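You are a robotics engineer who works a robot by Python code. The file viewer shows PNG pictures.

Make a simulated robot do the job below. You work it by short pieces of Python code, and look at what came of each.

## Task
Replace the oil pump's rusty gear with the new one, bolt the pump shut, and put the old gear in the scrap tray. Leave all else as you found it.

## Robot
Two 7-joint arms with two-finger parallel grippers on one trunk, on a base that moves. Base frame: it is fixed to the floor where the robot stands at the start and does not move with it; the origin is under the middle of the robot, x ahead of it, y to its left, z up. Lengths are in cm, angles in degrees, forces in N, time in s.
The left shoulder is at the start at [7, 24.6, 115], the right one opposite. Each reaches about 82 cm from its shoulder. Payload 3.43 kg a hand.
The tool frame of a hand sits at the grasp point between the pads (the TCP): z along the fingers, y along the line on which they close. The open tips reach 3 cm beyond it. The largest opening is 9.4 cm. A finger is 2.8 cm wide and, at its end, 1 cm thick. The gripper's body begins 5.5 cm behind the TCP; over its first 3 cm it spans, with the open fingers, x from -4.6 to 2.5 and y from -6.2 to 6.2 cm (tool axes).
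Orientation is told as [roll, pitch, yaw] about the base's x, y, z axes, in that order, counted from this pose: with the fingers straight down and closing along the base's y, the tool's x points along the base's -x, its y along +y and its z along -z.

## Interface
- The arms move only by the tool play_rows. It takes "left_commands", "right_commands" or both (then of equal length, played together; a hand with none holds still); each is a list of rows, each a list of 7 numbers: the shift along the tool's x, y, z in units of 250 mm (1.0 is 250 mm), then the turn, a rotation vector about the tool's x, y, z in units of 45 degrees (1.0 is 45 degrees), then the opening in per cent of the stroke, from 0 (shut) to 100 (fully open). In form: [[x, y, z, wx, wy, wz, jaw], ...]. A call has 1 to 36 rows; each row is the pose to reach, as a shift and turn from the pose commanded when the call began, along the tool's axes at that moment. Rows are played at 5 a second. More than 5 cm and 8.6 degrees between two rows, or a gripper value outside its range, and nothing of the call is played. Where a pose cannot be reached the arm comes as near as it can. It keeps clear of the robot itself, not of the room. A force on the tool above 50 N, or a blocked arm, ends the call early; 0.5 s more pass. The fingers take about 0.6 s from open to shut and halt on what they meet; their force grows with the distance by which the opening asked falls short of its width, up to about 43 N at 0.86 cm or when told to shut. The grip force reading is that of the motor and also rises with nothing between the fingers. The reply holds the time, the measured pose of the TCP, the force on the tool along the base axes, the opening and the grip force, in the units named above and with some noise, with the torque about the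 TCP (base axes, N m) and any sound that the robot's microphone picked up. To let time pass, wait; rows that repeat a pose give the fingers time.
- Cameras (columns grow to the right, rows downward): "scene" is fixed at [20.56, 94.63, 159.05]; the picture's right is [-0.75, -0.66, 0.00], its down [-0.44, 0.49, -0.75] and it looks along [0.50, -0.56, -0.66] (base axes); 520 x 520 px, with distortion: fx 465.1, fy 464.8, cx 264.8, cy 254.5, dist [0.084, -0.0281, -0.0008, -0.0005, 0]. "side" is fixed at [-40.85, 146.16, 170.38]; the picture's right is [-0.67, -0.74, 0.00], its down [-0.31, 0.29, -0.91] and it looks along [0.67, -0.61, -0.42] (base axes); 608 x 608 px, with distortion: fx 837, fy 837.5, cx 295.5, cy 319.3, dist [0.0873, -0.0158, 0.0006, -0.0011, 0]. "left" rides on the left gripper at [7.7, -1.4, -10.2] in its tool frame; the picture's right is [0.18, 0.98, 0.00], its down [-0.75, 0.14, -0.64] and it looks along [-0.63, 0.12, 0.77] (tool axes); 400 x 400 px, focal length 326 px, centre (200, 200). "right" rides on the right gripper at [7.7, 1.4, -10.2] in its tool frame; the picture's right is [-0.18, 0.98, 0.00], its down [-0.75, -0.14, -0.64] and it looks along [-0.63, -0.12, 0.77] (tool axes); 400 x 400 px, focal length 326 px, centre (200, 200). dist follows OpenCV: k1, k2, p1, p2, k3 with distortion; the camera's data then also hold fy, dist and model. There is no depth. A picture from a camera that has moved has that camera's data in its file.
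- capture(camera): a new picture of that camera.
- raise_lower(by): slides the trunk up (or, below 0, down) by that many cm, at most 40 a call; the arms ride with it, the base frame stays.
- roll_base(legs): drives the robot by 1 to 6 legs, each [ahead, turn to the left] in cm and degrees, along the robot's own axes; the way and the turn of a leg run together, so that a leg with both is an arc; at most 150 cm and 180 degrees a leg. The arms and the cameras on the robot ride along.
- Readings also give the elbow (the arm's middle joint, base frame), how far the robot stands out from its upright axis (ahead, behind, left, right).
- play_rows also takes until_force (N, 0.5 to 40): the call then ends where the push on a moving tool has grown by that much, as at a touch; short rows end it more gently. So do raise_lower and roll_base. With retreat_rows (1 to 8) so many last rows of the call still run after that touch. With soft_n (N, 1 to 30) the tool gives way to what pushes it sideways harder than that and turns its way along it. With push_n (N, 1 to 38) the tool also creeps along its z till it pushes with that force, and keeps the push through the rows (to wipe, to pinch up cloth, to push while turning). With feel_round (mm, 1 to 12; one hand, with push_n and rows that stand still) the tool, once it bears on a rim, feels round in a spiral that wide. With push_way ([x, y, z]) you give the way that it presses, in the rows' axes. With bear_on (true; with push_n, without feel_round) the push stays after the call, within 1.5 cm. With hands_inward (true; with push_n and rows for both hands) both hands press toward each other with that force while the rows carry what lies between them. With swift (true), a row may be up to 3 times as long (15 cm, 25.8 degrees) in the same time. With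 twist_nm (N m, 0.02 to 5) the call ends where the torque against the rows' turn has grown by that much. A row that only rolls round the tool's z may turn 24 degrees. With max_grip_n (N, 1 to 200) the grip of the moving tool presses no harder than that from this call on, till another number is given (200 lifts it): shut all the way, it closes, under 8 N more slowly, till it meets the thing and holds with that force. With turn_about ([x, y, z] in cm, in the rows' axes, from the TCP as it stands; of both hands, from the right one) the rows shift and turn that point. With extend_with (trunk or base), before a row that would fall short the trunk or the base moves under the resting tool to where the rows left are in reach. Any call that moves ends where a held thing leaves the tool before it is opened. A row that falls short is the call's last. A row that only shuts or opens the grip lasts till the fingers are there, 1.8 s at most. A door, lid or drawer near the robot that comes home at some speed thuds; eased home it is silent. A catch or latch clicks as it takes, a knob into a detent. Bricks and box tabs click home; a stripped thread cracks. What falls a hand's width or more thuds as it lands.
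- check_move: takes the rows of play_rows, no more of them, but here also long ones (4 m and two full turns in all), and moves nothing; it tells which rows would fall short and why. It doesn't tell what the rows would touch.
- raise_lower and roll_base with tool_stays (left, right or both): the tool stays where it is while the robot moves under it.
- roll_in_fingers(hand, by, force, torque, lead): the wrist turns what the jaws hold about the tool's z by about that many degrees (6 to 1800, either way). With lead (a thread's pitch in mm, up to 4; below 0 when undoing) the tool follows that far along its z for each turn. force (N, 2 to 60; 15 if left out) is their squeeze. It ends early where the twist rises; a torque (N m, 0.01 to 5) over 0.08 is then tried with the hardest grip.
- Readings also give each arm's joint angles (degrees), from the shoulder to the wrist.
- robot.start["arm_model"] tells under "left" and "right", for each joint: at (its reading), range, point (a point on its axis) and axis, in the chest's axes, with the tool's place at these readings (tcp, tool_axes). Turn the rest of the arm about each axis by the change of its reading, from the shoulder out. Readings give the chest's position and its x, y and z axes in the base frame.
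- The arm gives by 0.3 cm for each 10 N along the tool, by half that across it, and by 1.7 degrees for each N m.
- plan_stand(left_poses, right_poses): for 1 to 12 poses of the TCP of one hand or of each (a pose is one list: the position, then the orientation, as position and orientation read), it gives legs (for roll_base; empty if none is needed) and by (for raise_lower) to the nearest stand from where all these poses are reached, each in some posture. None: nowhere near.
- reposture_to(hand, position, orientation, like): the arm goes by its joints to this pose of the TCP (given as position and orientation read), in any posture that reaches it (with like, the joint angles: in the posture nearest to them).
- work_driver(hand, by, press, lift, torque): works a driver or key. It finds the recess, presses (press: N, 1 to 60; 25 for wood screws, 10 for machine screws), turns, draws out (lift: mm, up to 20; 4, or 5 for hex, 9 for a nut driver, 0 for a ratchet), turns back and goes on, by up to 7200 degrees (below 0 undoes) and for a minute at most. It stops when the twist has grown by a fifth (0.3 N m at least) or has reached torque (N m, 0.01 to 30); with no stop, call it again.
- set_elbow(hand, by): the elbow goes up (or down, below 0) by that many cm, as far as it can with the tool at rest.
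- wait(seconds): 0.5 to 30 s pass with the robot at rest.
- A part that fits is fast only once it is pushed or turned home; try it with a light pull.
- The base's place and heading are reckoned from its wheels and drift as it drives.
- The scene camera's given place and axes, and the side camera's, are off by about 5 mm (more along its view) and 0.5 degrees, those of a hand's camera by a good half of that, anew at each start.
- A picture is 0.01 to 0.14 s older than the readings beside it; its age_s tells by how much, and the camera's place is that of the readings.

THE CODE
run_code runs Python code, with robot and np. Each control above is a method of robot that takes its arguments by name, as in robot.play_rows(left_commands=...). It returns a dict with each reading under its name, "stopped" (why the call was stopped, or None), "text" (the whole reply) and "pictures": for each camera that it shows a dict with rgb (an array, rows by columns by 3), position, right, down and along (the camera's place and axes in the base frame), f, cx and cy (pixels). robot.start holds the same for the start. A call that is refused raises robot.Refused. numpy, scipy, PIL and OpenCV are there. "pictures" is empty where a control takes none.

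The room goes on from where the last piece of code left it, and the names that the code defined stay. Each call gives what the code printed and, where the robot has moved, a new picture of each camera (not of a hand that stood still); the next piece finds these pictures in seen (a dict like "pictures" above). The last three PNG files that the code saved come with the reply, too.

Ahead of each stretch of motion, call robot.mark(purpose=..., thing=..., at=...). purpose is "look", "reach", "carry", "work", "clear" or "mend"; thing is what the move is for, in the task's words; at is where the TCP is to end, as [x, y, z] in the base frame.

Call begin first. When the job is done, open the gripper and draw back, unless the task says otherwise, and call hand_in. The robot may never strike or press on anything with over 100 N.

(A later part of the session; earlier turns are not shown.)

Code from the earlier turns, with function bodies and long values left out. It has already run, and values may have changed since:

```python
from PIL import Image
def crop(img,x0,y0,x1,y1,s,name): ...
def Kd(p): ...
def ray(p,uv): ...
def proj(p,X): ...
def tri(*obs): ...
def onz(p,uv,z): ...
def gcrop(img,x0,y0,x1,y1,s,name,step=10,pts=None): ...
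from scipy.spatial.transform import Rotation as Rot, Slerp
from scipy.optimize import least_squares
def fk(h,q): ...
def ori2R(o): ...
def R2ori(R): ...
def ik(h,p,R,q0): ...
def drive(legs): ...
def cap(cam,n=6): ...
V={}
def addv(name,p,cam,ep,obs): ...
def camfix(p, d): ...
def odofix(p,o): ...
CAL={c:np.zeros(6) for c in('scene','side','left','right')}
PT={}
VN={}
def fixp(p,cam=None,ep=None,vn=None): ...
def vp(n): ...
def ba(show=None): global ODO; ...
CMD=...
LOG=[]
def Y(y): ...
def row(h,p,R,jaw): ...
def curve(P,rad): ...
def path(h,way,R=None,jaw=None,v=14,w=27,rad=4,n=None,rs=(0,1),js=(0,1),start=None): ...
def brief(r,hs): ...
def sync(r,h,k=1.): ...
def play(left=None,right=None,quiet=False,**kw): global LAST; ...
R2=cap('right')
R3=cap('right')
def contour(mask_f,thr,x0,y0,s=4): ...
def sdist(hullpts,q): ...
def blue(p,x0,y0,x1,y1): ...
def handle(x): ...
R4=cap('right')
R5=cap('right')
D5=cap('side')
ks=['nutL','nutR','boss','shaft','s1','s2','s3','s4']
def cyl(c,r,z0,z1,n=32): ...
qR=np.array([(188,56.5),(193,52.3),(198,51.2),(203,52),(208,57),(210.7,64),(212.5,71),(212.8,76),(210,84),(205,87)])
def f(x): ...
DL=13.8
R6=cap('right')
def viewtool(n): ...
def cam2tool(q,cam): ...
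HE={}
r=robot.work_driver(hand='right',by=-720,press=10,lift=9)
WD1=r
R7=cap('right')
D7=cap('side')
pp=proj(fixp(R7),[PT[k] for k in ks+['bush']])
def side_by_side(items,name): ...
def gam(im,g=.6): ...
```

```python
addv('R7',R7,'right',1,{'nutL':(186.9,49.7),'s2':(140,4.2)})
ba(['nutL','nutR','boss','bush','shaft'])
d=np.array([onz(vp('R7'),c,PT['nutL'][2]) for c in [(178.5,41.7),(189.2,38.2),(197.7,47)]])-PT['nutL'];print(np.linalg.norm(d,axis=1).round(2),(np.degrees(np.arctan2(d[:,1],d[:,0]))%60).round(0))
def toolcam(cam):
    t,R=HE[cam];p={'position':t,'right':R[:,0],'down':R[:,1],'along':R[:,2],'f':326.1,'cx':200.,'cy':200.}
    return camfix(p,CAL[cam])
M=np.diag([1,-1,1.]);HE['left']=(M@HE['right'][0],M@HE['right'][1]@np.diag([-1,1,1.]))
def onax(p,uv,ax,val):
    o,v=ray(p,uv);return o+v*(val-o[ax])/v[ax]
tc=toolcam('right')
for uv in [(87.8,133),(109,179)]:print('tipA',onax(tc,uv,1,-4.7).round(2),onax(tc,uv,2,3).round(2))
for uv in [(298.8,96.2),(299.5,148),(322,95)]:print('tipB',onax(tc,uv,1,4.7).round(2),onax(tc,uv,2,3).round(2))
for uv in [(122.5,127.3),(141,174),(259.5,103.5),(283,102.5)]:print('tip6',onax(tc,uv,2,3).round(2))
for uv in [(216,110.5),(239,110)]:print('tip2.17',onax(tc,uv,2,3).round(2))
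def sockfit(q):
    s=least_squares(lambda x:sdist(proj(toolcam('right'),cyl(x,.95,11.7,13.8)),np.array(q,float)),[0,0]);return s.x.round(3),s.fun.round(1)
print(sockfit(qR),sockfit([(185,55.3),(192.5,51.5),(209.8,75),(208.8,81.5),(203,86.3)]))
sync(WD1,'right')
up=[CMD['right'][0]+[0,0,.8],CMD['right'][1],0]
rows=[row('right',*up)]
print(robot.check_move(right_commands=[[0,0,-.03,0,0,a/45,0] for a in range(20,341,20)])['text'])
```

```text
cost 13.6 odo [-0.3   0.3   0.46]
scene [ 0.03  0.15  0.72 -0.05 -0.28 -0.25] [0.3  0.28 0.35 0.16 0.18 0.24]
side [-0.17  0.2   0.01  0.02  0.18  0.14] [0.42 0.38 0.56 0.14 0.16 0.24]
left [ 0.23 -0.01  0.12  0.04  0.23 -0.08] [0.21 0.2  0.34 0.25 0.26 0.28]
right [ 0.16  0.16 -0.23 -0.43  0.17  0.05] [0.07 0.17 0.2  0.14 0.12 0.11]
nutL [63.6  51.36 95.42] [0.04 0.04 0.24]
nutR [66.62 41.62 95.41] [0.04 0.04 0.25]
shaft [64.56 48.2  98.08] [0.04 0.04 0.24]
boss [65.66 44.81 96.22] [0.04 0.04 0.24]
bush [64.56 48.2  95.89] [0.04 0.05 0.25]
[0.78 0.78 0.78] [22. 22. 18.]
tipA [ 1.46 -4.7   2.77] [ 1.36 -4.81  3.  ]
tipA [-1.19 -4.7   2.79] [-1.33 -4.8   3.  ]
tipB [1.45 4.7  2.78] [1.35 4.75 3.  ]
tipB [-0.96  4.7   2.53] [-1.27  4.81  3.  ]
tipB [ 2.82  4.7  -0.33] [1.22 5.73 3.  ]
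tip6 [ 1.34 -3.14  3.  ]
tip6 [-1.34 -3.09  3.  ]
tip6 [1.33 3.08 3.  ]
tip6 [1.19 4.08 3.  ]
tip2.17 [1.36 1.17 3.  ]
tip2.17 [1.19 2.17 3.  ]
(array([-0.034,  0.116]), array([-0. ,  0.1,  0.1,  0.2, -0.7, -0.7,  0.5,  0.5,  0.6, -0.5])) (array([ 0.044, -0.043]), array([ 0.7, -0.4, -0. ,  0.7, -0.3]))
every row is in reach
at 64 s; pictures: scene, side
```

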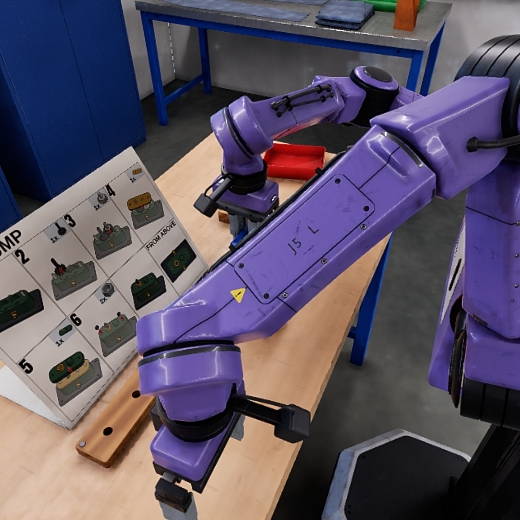

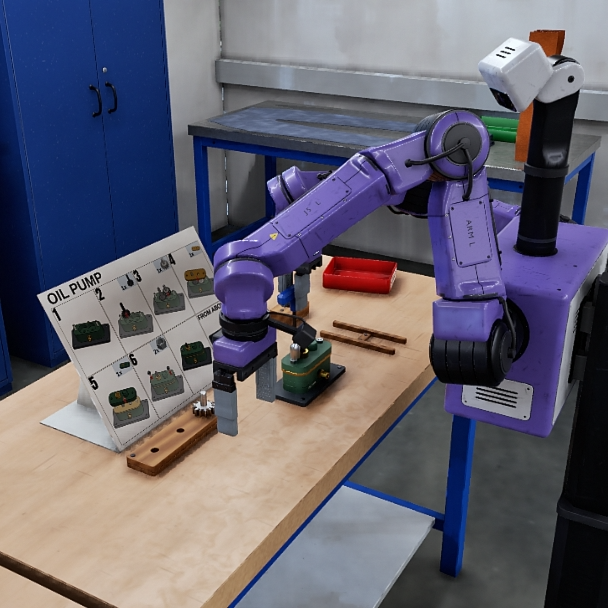

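```python
def mkrows(h,poses):
    out=[];prev=np.zeros(3)
    for x in poses:
        r=row(h,*x);v=np.array(r[3:6]);a=np.linalg.norm(v)
        if a>1e-6:
            v=min([v*(a+8*k)/a for k in(-2,-1,0,1)],key=lambda w:np.linalg.norm(w-prev))
        r[3:6]=map(float,v);prev=v;out.append(r)
    return out
def play(left=None,right=None,quiet=False,**kw):
    global LAST
    d={h:x for h,x in(('left',left),('right',right)) if x}
    n=max(map(len,d.values()))
    for h in d:d[h]=list(d[h])+[d[h][-1]]*(n-len(d[h]))
    r=robot.play_rows(**{h+'_commands':mkrows(h,d[h]) for h in d},**kw)
    for h in d:
        CMD[h]=[np.array(d[h][-1][0],float),d[h][-1][1],d[h][-1][2]]
        if r['stopped'] or 'push_n' in kw or 'soft_n' in kw:sync(r,h)
    LOG.append(({k:v for k,v in r.items() if k!='pictures'},{h:list(CMD[h]) for h in CMD}));LAST=r
    if not quiet or r['stopped']:brief(r,d)
    return r
def angs(a0,a1,mx=22):
    D=abs(a1-a0);n=1
    while True:
        w=np.minimum(np.minimum(np.arange(1,n+1),np.arange(n,0,-1))*.5,1)
        if w.sum()*mx>=D:break
        n+=1
    return a0+(a1-a0)*np.cumsum(w)/w.sum()
CMD['right'][0]=np.array([63.96,50.90,109.33]);CMD['right'][1]=ori2R([.82,-2.57,-74.8])
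NL=PT['nutL'].copy();NR=PT['nutR'].copy()
tgt=NL+[0,0,DL+.6]
robot.mark(purpose='mend',thing='nut driver: set it upright over the left nut',at=tgt.round(2).tolist())
P_=path('right',[CMD['right'][0]+[0,0,.6],tgt],Y(265),n=5,rad=.4,rs=(.1,1))
P_+=[(tgt,Y(a),0) for a in angs(265,30)]
r=play(right=P_)
R8=cap('right');D8=cap('side')
pp=proj(fixp(R8),[PT[k] for k in ks+['bush']]);print(dict(zip(ks+['bush'],pp.round(1).tolist())))
print(cam2tool(R8,'right')[0],R2ori(cam2tool(R8,'right')[1]))
gcrop(gam(R8['rgb']),50,0,270,140,6,'a.png',pts=pp)
side_by_side([(gam(R8['rgb']),168,30,220,95,14),(D8['rgb'],280,330,310,372,20)],'b.png')
```

```text
right t 67.8 p [63.59, 51.41, 109.66] o [-0.1, -0.1, 29.9] F [0.0, -0.2, -0.6] T [-0.02, 0.02, 0.0] open 2.17 grip 43.1 q [148.6, -13.0, 42.4, 79.3, 10.5, -82.3, 60.2] | cmd [ 63.6   51.36 109.82] [ 0.  0. 30.]
  STOP: None ["right joints allow a turn about the tool's z of: [20.0, -310.0]"]
{'nutL': [194.9, 63.5], 'nutR': [54.6, 57.9], 'boss': [98.1, 63.8], 'shaft': [145.2, 74.5], 's1': [218.7, 79.3], 's2': [224.9, -4.0], 's3': [42.0, -12.0], 's4': [61.9, 73.1], 'bush': [148.9, 63.6]}
[ 63.49238574  51.49350688 109.68010931] [-0.13862862 -0.05151938 29.92470166]
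at 68 s; pictures: scene, right, side, a.png, b.png
```

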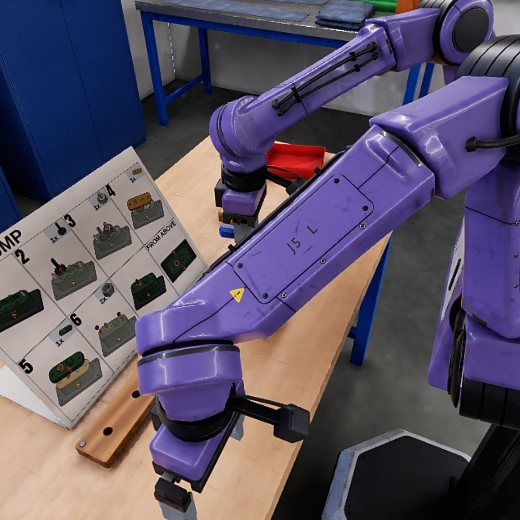

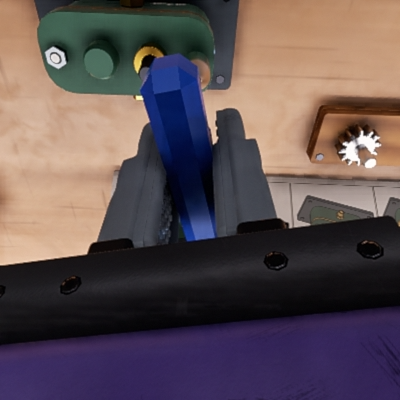

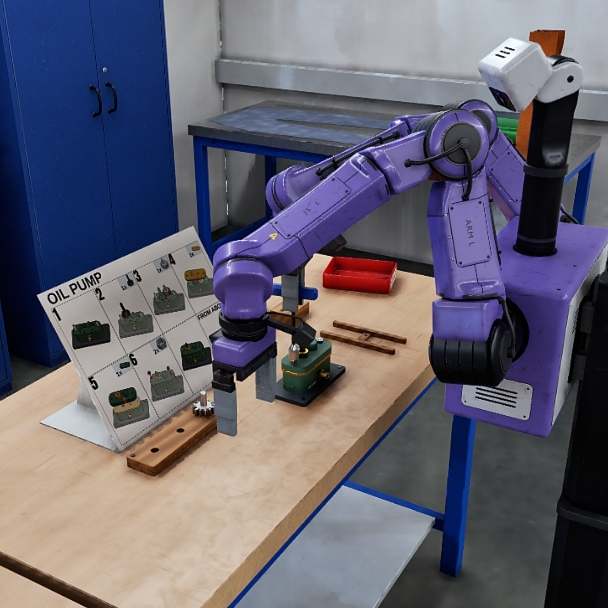

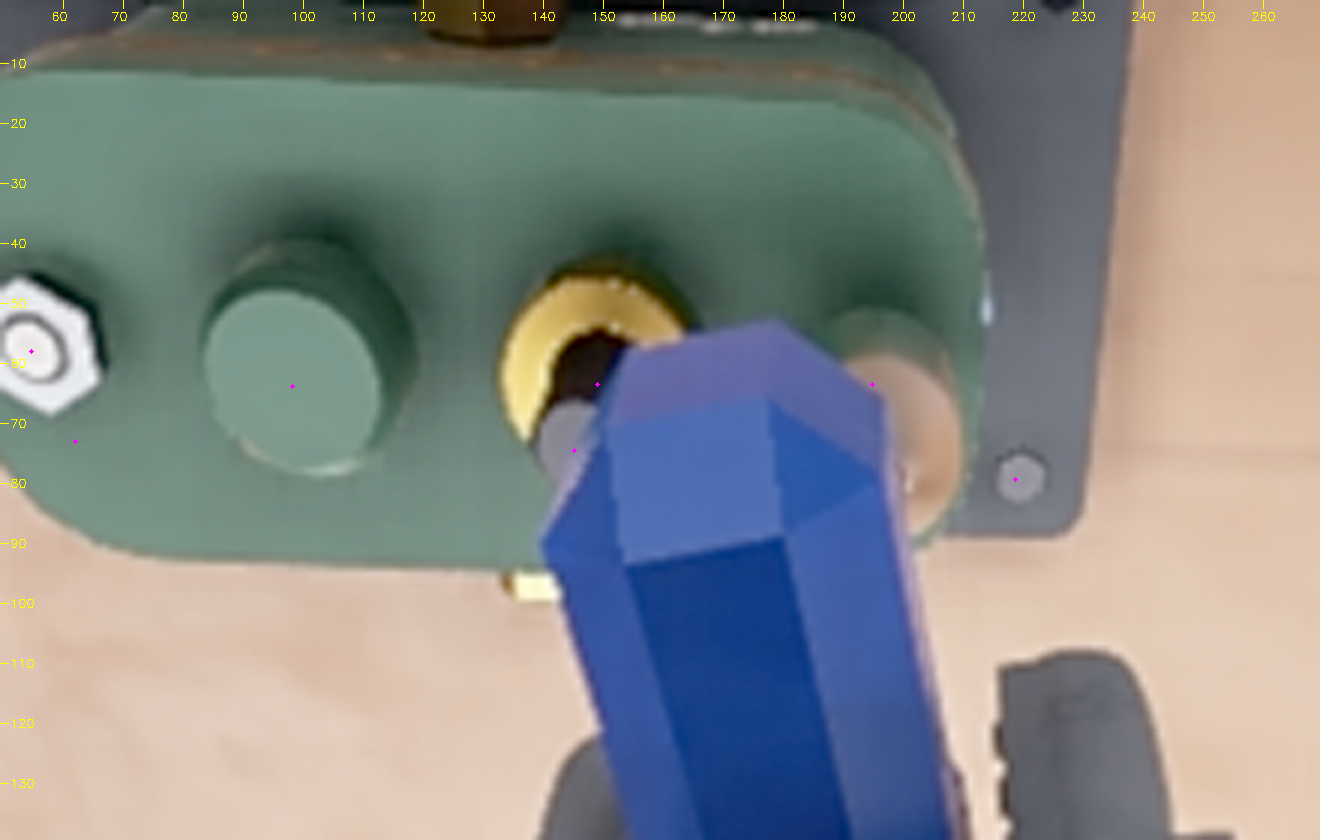

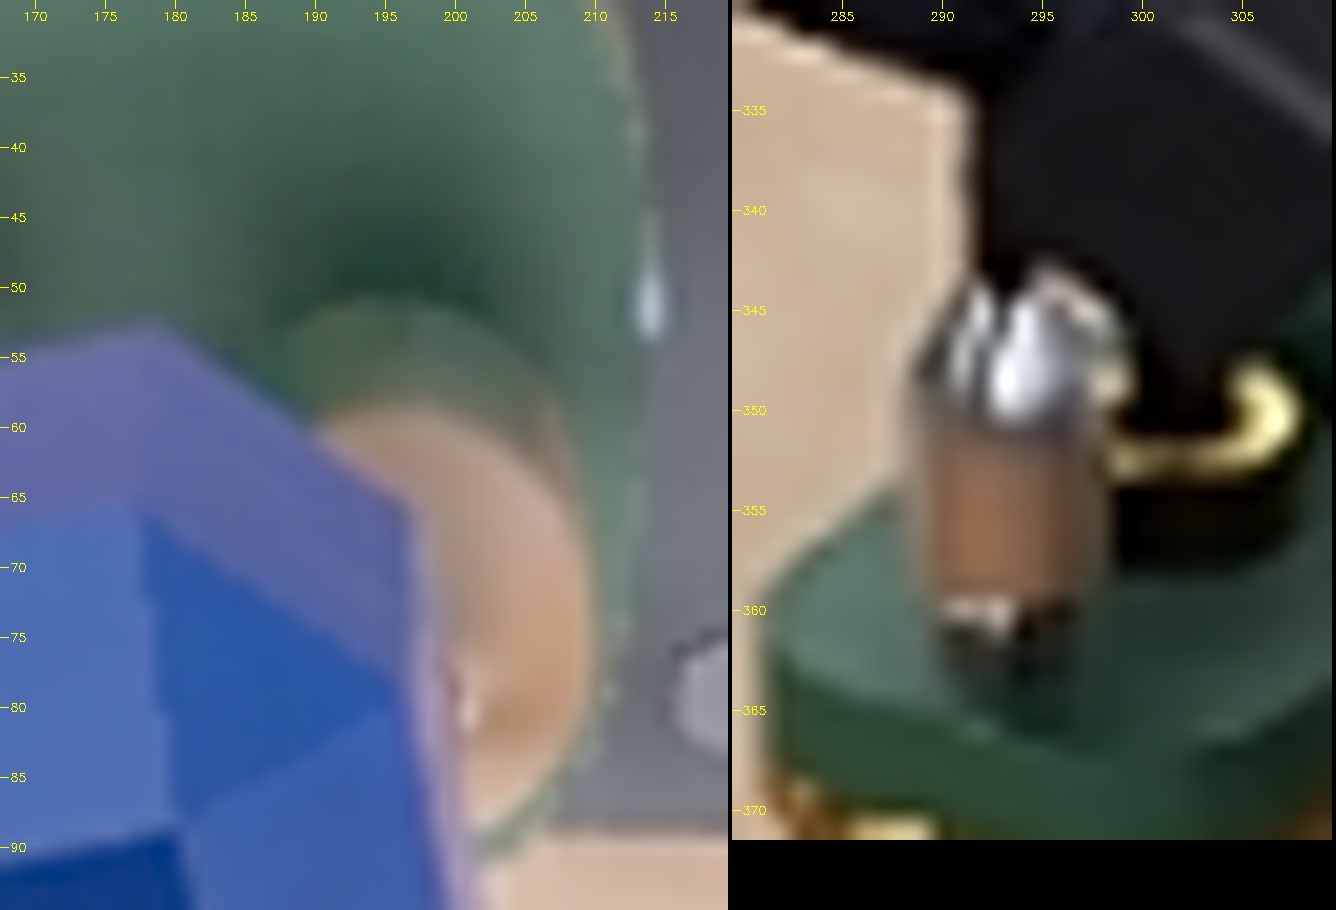

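```python
addv('R8',R8,'right',1,{'nutR':(55.2,57.3),'boss':(98.3,63.2),'s1':(219.7,79.1)})
ba(['nutL','nutR'])
so,res=sockfit([(188,53.3),(195.5,50.8),(202,52.5),(206.5,57.5),(209.3,68),(209.8,75),(209,81)]);print(so,res)
p,R=viewtool('R8');print(p.round(2),R2ori(R).round(2));tip=p+R@[so[0],so[1],DL];print('tip',tip.round(2),'nut-tip',(PT['nutL']-tip).round(2))
pp=proj(vp('R8'),[PT[k] for k in ['gtop','gface','rs2']]);print(pp)
gcrop(R8['rgb'],300,100,400,180,12,'a.png',pts=pp)
```

```text
cost 14.6 odo [-0.3   0.27  0.48]
scene [ 0.03  0.15  0.71 -0.06 -0.29 -0.23] [0.3  0.28 0.35 0.16 0.18 0.23]
side [-0.17  0.18  0.01  0.01  0.17  0.16] [0.42 0.38 0.56 0.14 0.16 0.23]
left [ 0.24 -0.01  0.12  0.04  0.24 -0.08] [0.21 0.2  0.34 0.25 0.27 0.28]
right [ 0.15  0.17 -0.22 -0.41  0.18  0.03] [0.07 0.17 0.2  0.14 0.12 0.1 ]
nutL [63.59 51.37 95.41] [0.04 0.04 0.24]
nutR [66.61 41.63 95.38] [0.04 0.04 0.25]
[ 0.015 -0.056] [ 0.3  0.2  0.1 -0.5  0.   0.   0.5]
[ 63.52  51.48 109.68] [-0.16 -0.05 29.93]
tip [63.56 51.4  95.88] nut-tip [ 0.03 -0.03 -0.46]
[[369.91348836 162.20632084]
 [359.47817482 146.37667804]
 [319.01085702 155.83388294]]
at 68 s; pictures: a.png
```

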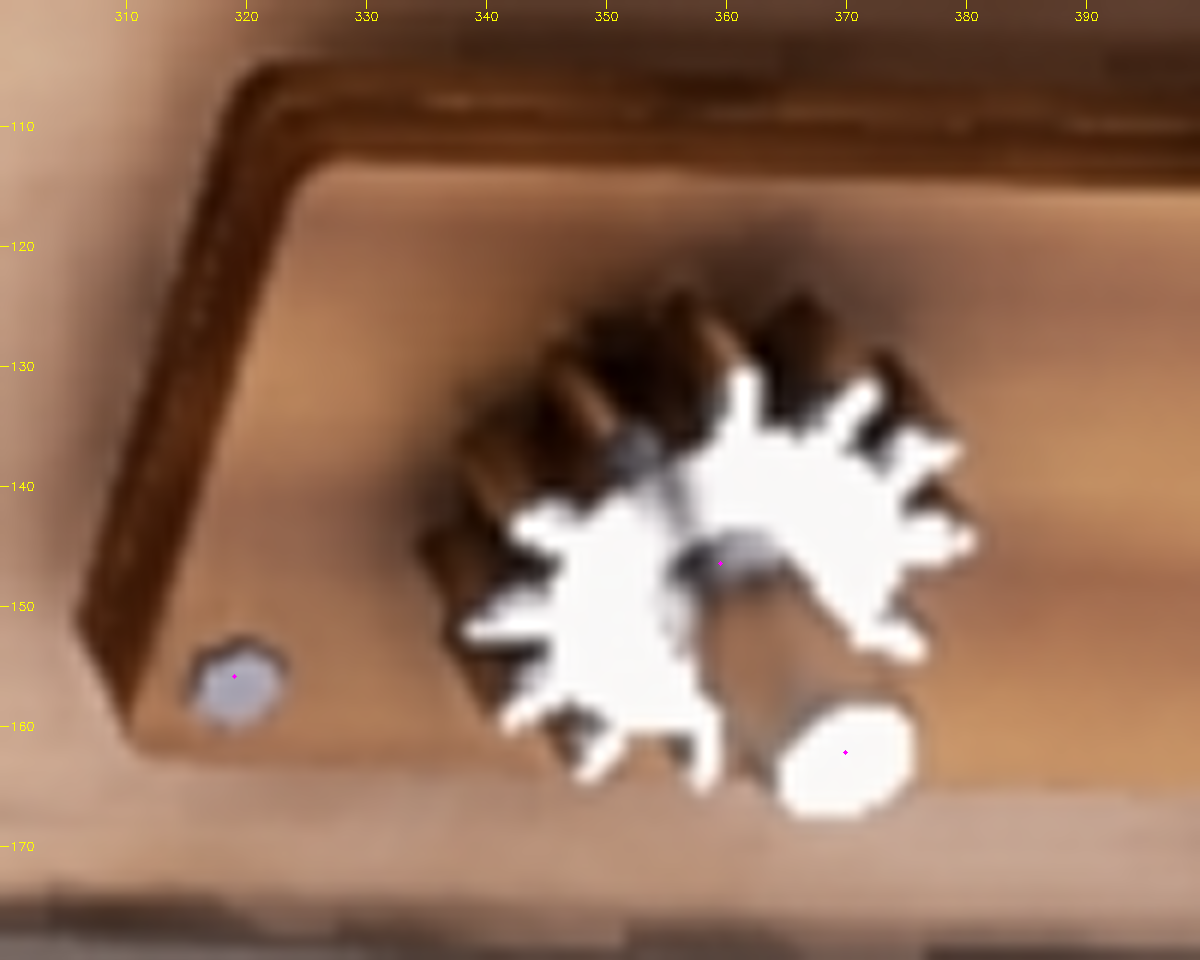

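```python
addv('R8',R8,'right',1,{'gtop':(370,162.8),'rs2':(319.2,156.6)})
CMD['right'][0]=np.array([63.53,51.47,109.68]);CMD['right'][1]=ori2R([-.14,-.06,29.93])
SO=np.array([so[0],so[1],DL])
def dpose(N,z,yaw):
    R=Y(yaw);p=np.array([N[0],N[1],0])-R@SO;p[2]=z;return (p,R,0)
NL=PT['nutL'].copy();NR=PT['nutR'].copy()
robot.mark(purpose='work',thing='left nut: seat the socket on it',at=[63.6,51.4,108.6])
r=play(right=[dpose(NL,z,30) for z in np.arange(109.5,108.39,-.1)],until_force=3)
print(r['text'])
D9=cap('side');R9=cap('right')
side_by_side([(gam(R9['rgb']),168,30,220,95,14),(D9['rgb'],280,330,310,372,20)],'b.png')
```

```text
right t 69.4 p [63.63, 51.29, 109.4] o [0.3, 0.0, 30.0] F [-0.1, -0.6, 0.7] T [0.01, -0.05, 0.02] open 2.17 grip 43.0 q [147.9, -11.9, 43.0, 79.9, 9.0, -81.6, 60.5] | cmd [ 63.63  51.29 109.4 ] [ 0.3  0.  30. ]
  STOP: stopped in row 6 (right hand): the force on the tool changed by as much as was asked; the commanded pose now lies on the row's line, as far along as the tool got ["right joints allow a turn about the tool's z of: [20.0, -310.0]", "stopped in row 6 (right hand): the force on the tool changed by as much as was asked; the commanded pose now lies on the row's line, as far along as the tool got"]
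time: 69.4
left_position: [40.01, 81.48, 109.56]
left_orientation: [0.0, 0.0, 19.2]
left_ft_force: [-0.9, -0.1, 0.4]
left_wrist_torque: [0.03, 0.02, 0.0]
left_opening: 9.39
left_grip_force: 0.2
left_joint angles: [169.5, -13.5, -43.4, 123.3, 39.2, -70.3, -33.3]
left_elbow: [29.75, 53.12, 142.95]
right_position: [63.63, 51.29, 109.4]
right_orientation: [0.3, 0.0, 30.0]
right_ft_force: [-0.1, -0.6, 0.7]
right_wrist_torque: [0.01, -0.05, 0.02]
right_opening: 2.17
right_grip_force: 43.0
right_joint angles: [147.9, -11.9, 43.0, 79.9, 9.0, -81.6, 60.5]
right_elbow: [50.51, 21.77, 137.63]
right joints allow a turn about the tool's z of: [20.0, -310.0]
trunk travel left (down, up): [-73.1, 10.9]
robot x, y, heading: [22.52, 29.53, 19.3]
stands out: [51.5, 27.2, 49.5, 31.1]
chest position: [22.49, 29.58, 115.2]
chest axes: [[0.9441, 0.3298, -0.0002], [-0.3298, 0.9441, -0.0002], [0.0001, 0.0002, 1.0]]
stopped in row 6 (right hand): the force on the tool changed by as much as was asked; the commanded pose now lies on the row's line, as far along as the tool got
at 69 s; pictures: scene, side, b.png
```

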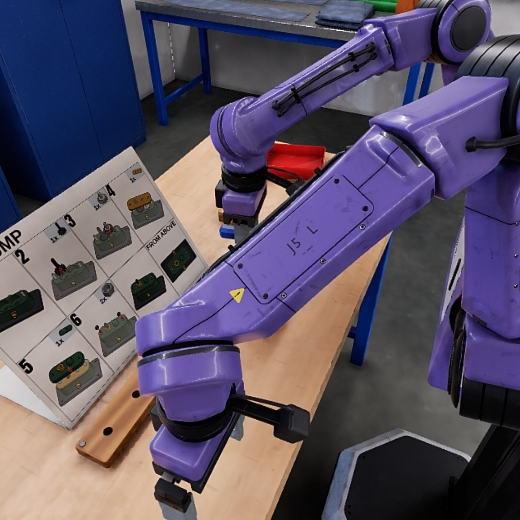

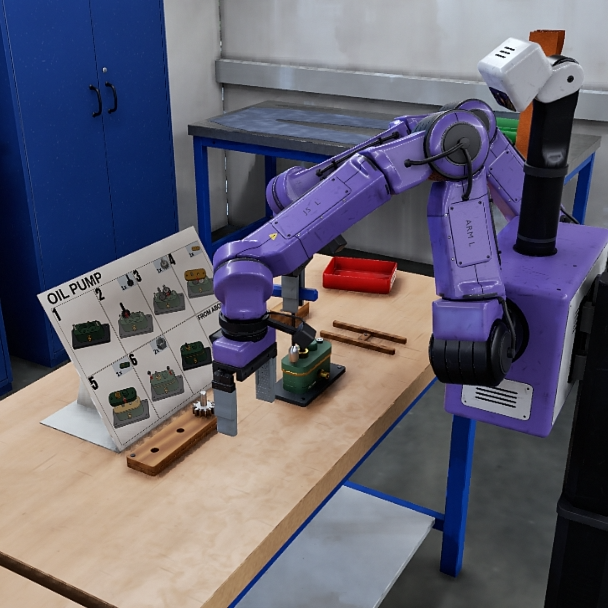

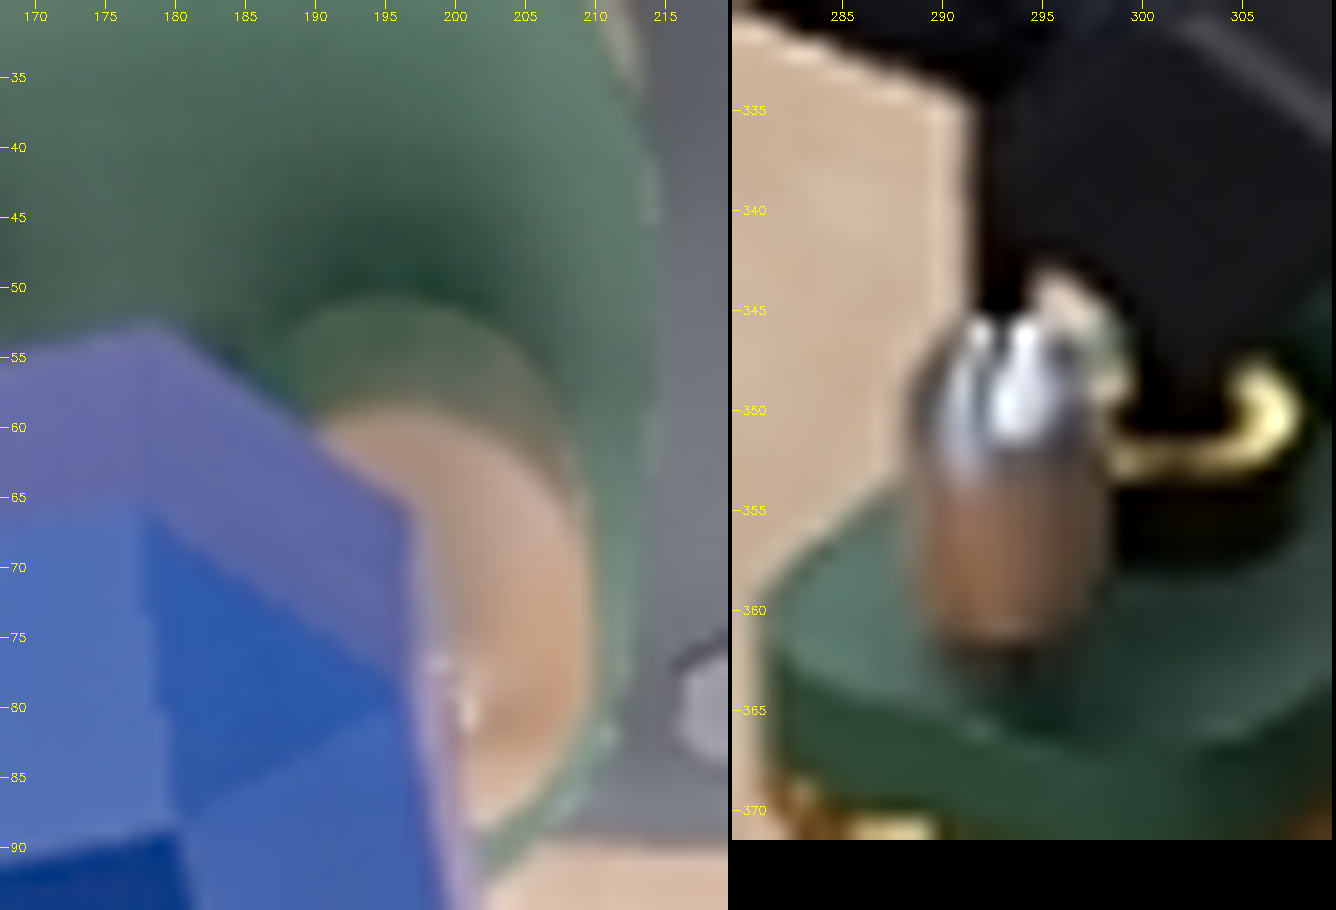

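```python
def online(h,start,poses,r):
    p=np.array(r[h+'_position']);R=ori2R(r[h+'_orientation']);best=None;seq=[start]+list(poses)
    import re
    m=re.search(r'row (\d+)',r['stopped'] or '');k=int(m.group(1)) if m else len(poses)
    for a,b in zip(seq[:k],seq[1:k+1]):
        rv=Rot.from_matrix(a[1].T@b[1]).as_rotvec()
        for t in np.linspace(0,1,41):
            pp=a[0]+t*(np.array(b[0])-a[0]);RR=a[1]@Rot.from_rotvec(t*rv).as_matrix()
            e=np.sum((pp-p)**2)+(.3*np.degrees(Rot.from_matrix(RR.T@R).magnitude()))**2
            if best is None or e<=best[0]:best=(e,[pp,RR,b[2]])
    return best[1]
FZ0={'left':0,'right':-1.2}
def play(left=None,right=None,quiet=False,**kw):
    global LAST
    d={h:x for h,x in(('left',left),('right',right)) if x}
    n=max(map(len,d.values()))
    for h in d:d[h]=list(d[h])+[d[h][-1]]*(n-len(d[h]))
    r=robot.play_rows(**{h+'_commands':mkrows(h,d[h]) for h in d},**kw)
    for h in d:
        st=CMD[h];CMD[h]=[np.array(d[h][-1][0],float),d[h][-1][1],d[h][-1][2]]
        if r['stopped']:
            if "row's line" in r['stopped']:CMD[h]=online(h,st,d[h],r)
            else:sync(r,h)
        if 'soft_n' in kw or 'feel_round' in kw:sync(r,h)
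        if 'push_n' in kw:
            F=r.get(h+'_mean force',r[h+'_ft_force'])[2]
            CMD[h][0][2]=r[h+'_position'][2]-.03*max(0,r[h+'_ft_force'][2]-FZ0[h])
    LOG.append(({k:v for k,v in r.items() if k!='pictures'},{h:[CMD[h][0].copy(),CMD[h][1],CMD[h][2]] for h in CMD}));LAST=r
    if not quiet or r['stopped']:brief(r,d)
    return r
def brief(r,hs):
    for h in hs:print(h,'t',r['time'],'p',r[h+'_position'],'o',r[h+'_orientation'],'F',r[h+'_ft_force'],r.get(h+'_mean force',''),'T',r[h+'_wrist_torque'],'open',r[h+'_opening'],'grip',r[h+'_grip_force'],'q',[round(x) for x in r[h+'_joint angles']],'| cmd',CMD[h][0].round(2),R2ori(CMD[h][1]).round(1))
    std=('time','left_','right_','trunk travel','robot x','stands out','chest ')
    ex=[l for l in r['text'].split('\n') if not l.startswith(std) and 'joints allow' not in l]
    if ex:print('   >>',ex)
CMD['right']=list(dpose(NL,109.35,30))
r=play(right=[dpose(NL,109.3,a) for a in np.r_[30,np.arange(35,101,5),100,100]],push_n=5)
D9=cap('side');R9=cap('right')
side_by_side([(gam(R9['rgb']),168,30,220,95,14),(D9['rgb'],280,330,310,372,20)],'b.png')
```

```text
right t 73.0 p [63.51, 51.32, 109.37] o [0.1, -0.4, 99.6] F [0.1, -0.1, 3.5] [0.2, 0.72, 4.01] T [-0.04, -0.04, -0.02] open 2.17 grip 43.2 q [138, -3, 56, 80, -8, -88, 4] | cmd [ 63.54  51.37 109.23] [  0.   0. 100.]
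at 73 s; pictures: scene, right, side, b.png
```

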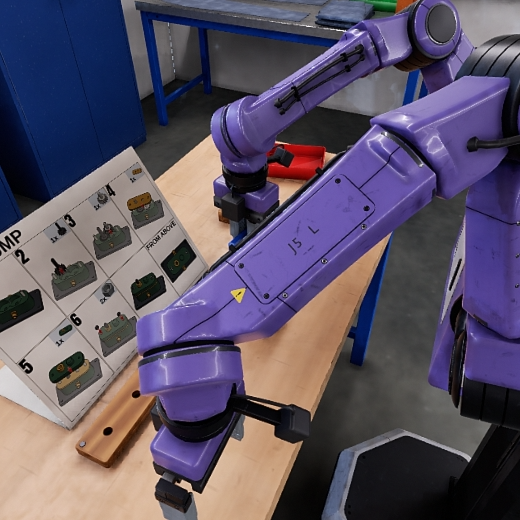

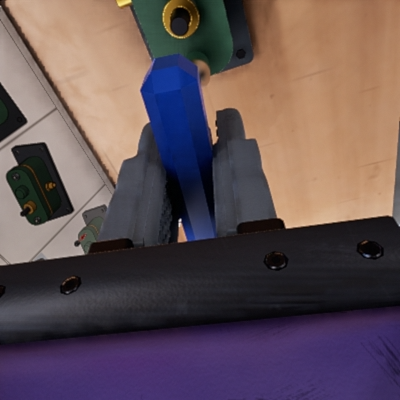

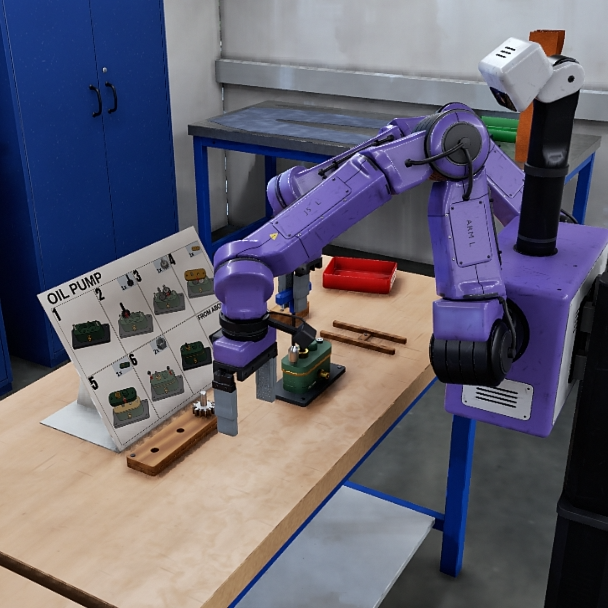

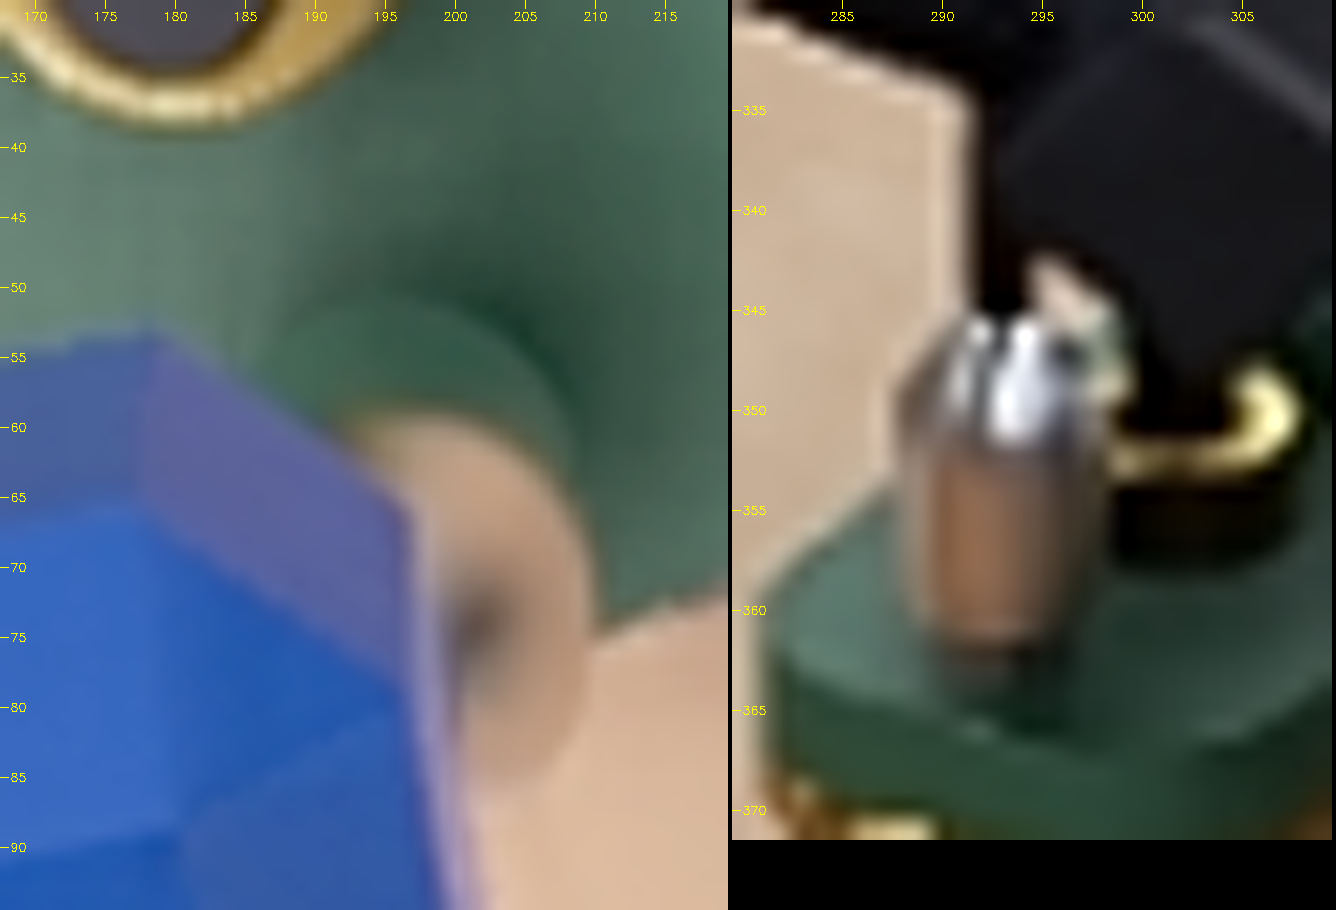

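```python
robot.mark(purpose='look',thing='left nut',at=[63.6,51.4,112.9])
r=play(right=path('right',[dpose(NL,112.9,100)[0]],Y(100),v=5))
R10=cap('right');D10=cap('side',10)
pp9=proj(fixp(R9),[PT[k] for k in ks+['bush']]);pp=proj(fixp(R10),[PT[k] for k in ks+['bush']]);print(dict(zip(ks+['bush'],pp.round(1).tolist())))
side_by_side([(gam(R9['rgb']),155,0,255,95,8,pp9),(gam(R10['rgb']),155,0,255,95,8,pp)],'a.png')
side_by_side([(D5['rgb'],280,338,310,372,20),(D10['rgb'],280,338,310,372,20)],'b.png')
```

```text
right t 74.4 p [63.57, 51.24, 112.92] o [0.0, -0.3, 99.7] F [0.4, -0.3, -1.4]  T [0.01, -0.01, 0.01] open 2.17 grip 42.7 q [140, -3, 57, 77, -4, -94, 5] | cmd [ 63.54  51.37 112.9 ] [  0.   0. 100.]
{'nutL': [197.0, 50.2], 'nutR': [144.6, -117.2], 'boss': [163.6, -51.4], 'shaft': [181.8, 13.1], 's1': [172.6, 65.6], 's2': [237.3, 42.8], 's3': [186.6, -173.3], 's4': [100.2, -130.8], 'bush': [182.9, 6.5]}
at 74 s; pictures: scene, right, side, a.png, b.png
```

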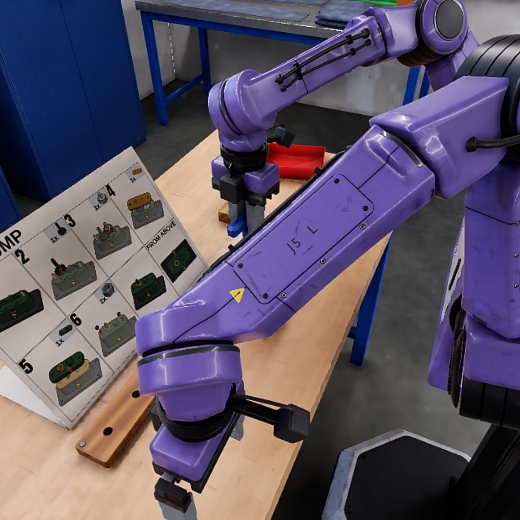

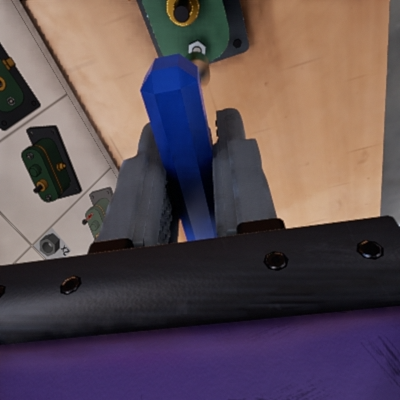

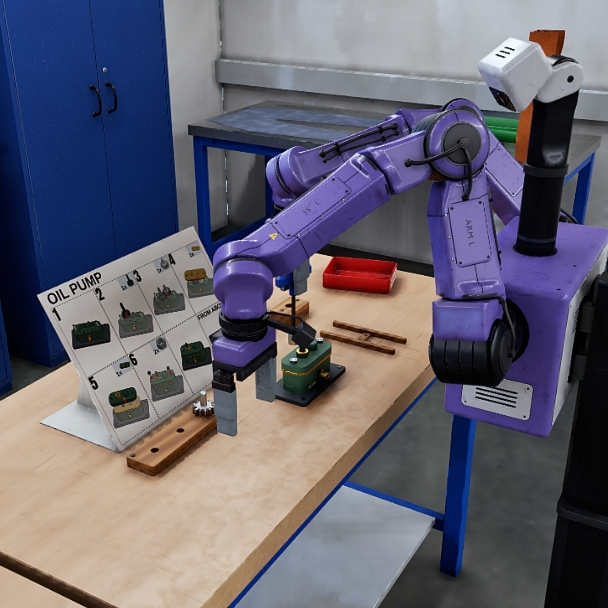

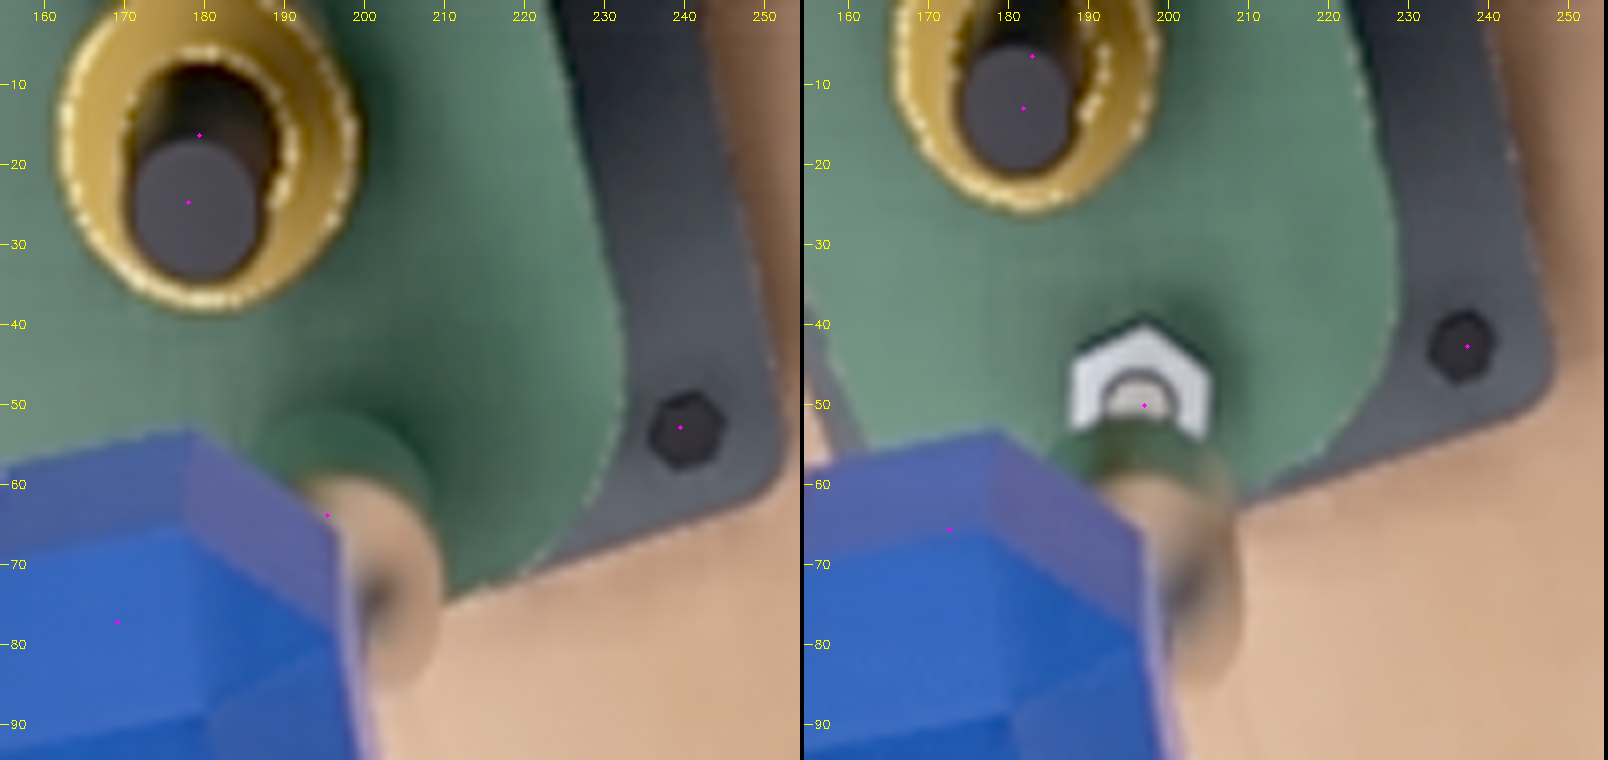

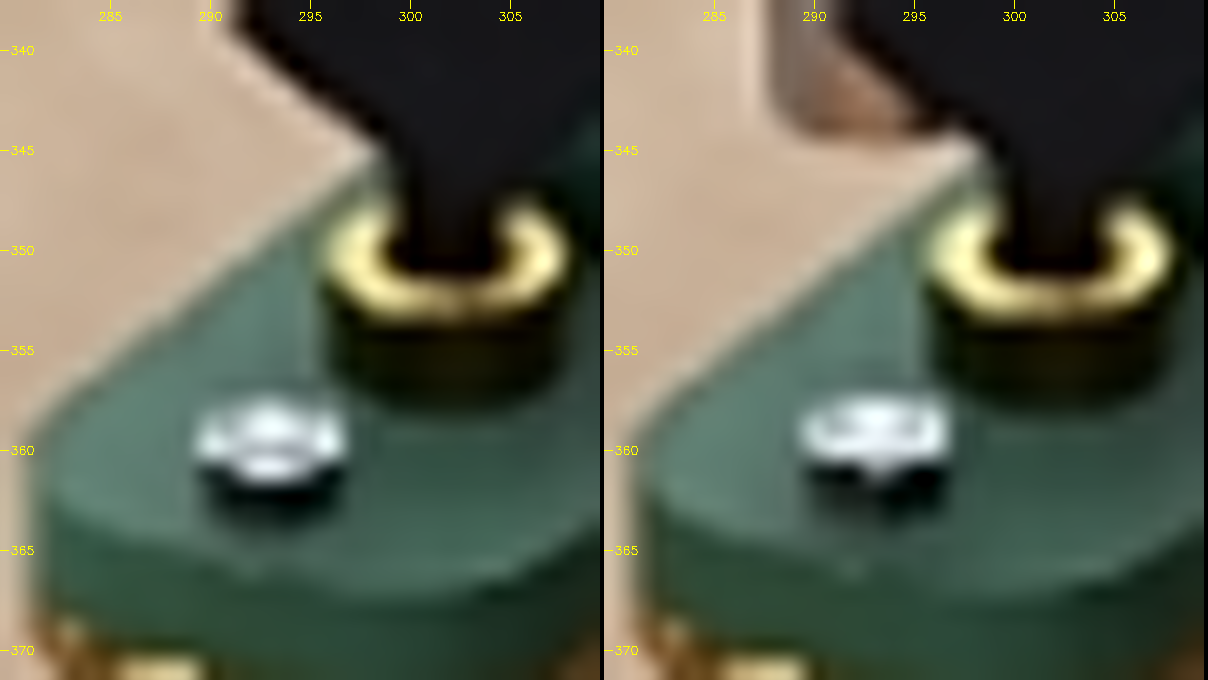

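```python
addv('R9',R9,'right',1,{'shaft':(179,25.8),'bush':(180.5,17.5),'s2':(240.3,53.4)})
addv('R10',R10,'right',1,{'shaft':(181,13.2),'bush':(182.3,6.7),'s2':(236.6,42.8)})
ba(['nutL','nutR','gtop'])
for n in('R9','R10'):
    p,R=viewtool(n);tip=p+R@SO;print(n,p.round(2),R2ori(R).round(2),'nut-tip',(PT['nutL']-tip).round(2))
def hexang(p,cs,c,z):
    d=np.array([onz(p,q,z) for q in cs])-onz(p,c,z)
    a=np.degrees(np.angle(np.mean(np.exp(6j*np.arctan2(d[:,1],d[:,0])))))/6%60
    print(np.linalg.norm(d,axis=1).round(2),(np.degrees(np.arctan2(d[:,1],d[:,0]))%60).round(0),a.round(1),onz(p,c,z).round(2));return a
hexang(vp('R10'),[(187.8,44.8),(197,39.7),(205.3,46.3)],(196.3,50.6),95.52)
```

```text
cost 17.0 odo [-0.34  0.27  0.48]
scene [ 0.04  0.12  0.74 -0.08 -0.31 -0.17] [0.3  0.28 0.34 0.16 0.18 0.23]
side [-0.17  0.15  0.   -0.    0.17  0.21] [0.42 0.38 0.55 0.14 0.16 0.23]
left [ 0.23 -0.    0.12  0.03  0.24 -0.09] [0.21 0.2  0.34 0.25 0.26 0.28]
right [ 0.15  0.16 -0.21 -0.41  0.19  0.04] [0.07 0.16 0.2  0.13 0.11 0.1 ]
nutL [63.59 51.37 95.4 ] [0.03 0.03 0.24]
nutR [66.6  41.63 95.36] [0.03 0.04 0.24]
gtop [67.15 70.22 94.11] [0.06 0.07 0.25]
R9 [ 63.6   51.29 109.36] [ 0.13 -0.31 99.66] nut-tip [-0.02  0.02 -0.16]
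R10 [ 63.58  51.34 112.8 ] [ 9.000e-02 -1.400e-01  9.971e+01] nut-tip [-0.02  0.01 -3.6 ]
[0.8  0.81 0.79] [26. 25. 23.] 24.8 [63.59 51.37 95.52]
at 74 s; pictures: none, as the robot has not moved
```

```python
robot.mark(purpose='work',thing='left nut: seat the socket on it',at=[63.6,51.4,108.7])
P_=path('right',[dpose(NL,109.8,117)[0]],Y(117),n=6)+[dpose(NL,z,117) for z in np.arange(109.65,108.39,-.15)]
r=play(right=P_,until_force=4)
D9=cap('side');R9b=cap('right')
side_by_side([(gam(R9b['rgb']),168,0,260,95,9),(D9['rgb'],280,330,310,372,20)],'b.png')
```

```text
right t 77.5 p [63.61, 51.22, 109.34] o [0.3, -0.1, 116.9] F [-0.5, -0.2, 0.8]  T [0.02, -0.02, -0.03] open 2.17 grip 43.4 q [135, -2, 59, 79, -11, -90, -10] | cmd [ 63.54  51.35 109.34] [  0.   0. 117.]
   >> ["stopped in row 12 (right hand): the force on the tool changed by as much as was asked; the commanded pose now lies on the row's line, as far along as the tool got"]
at 77 s; pictures: scene, right, side, b.png
```

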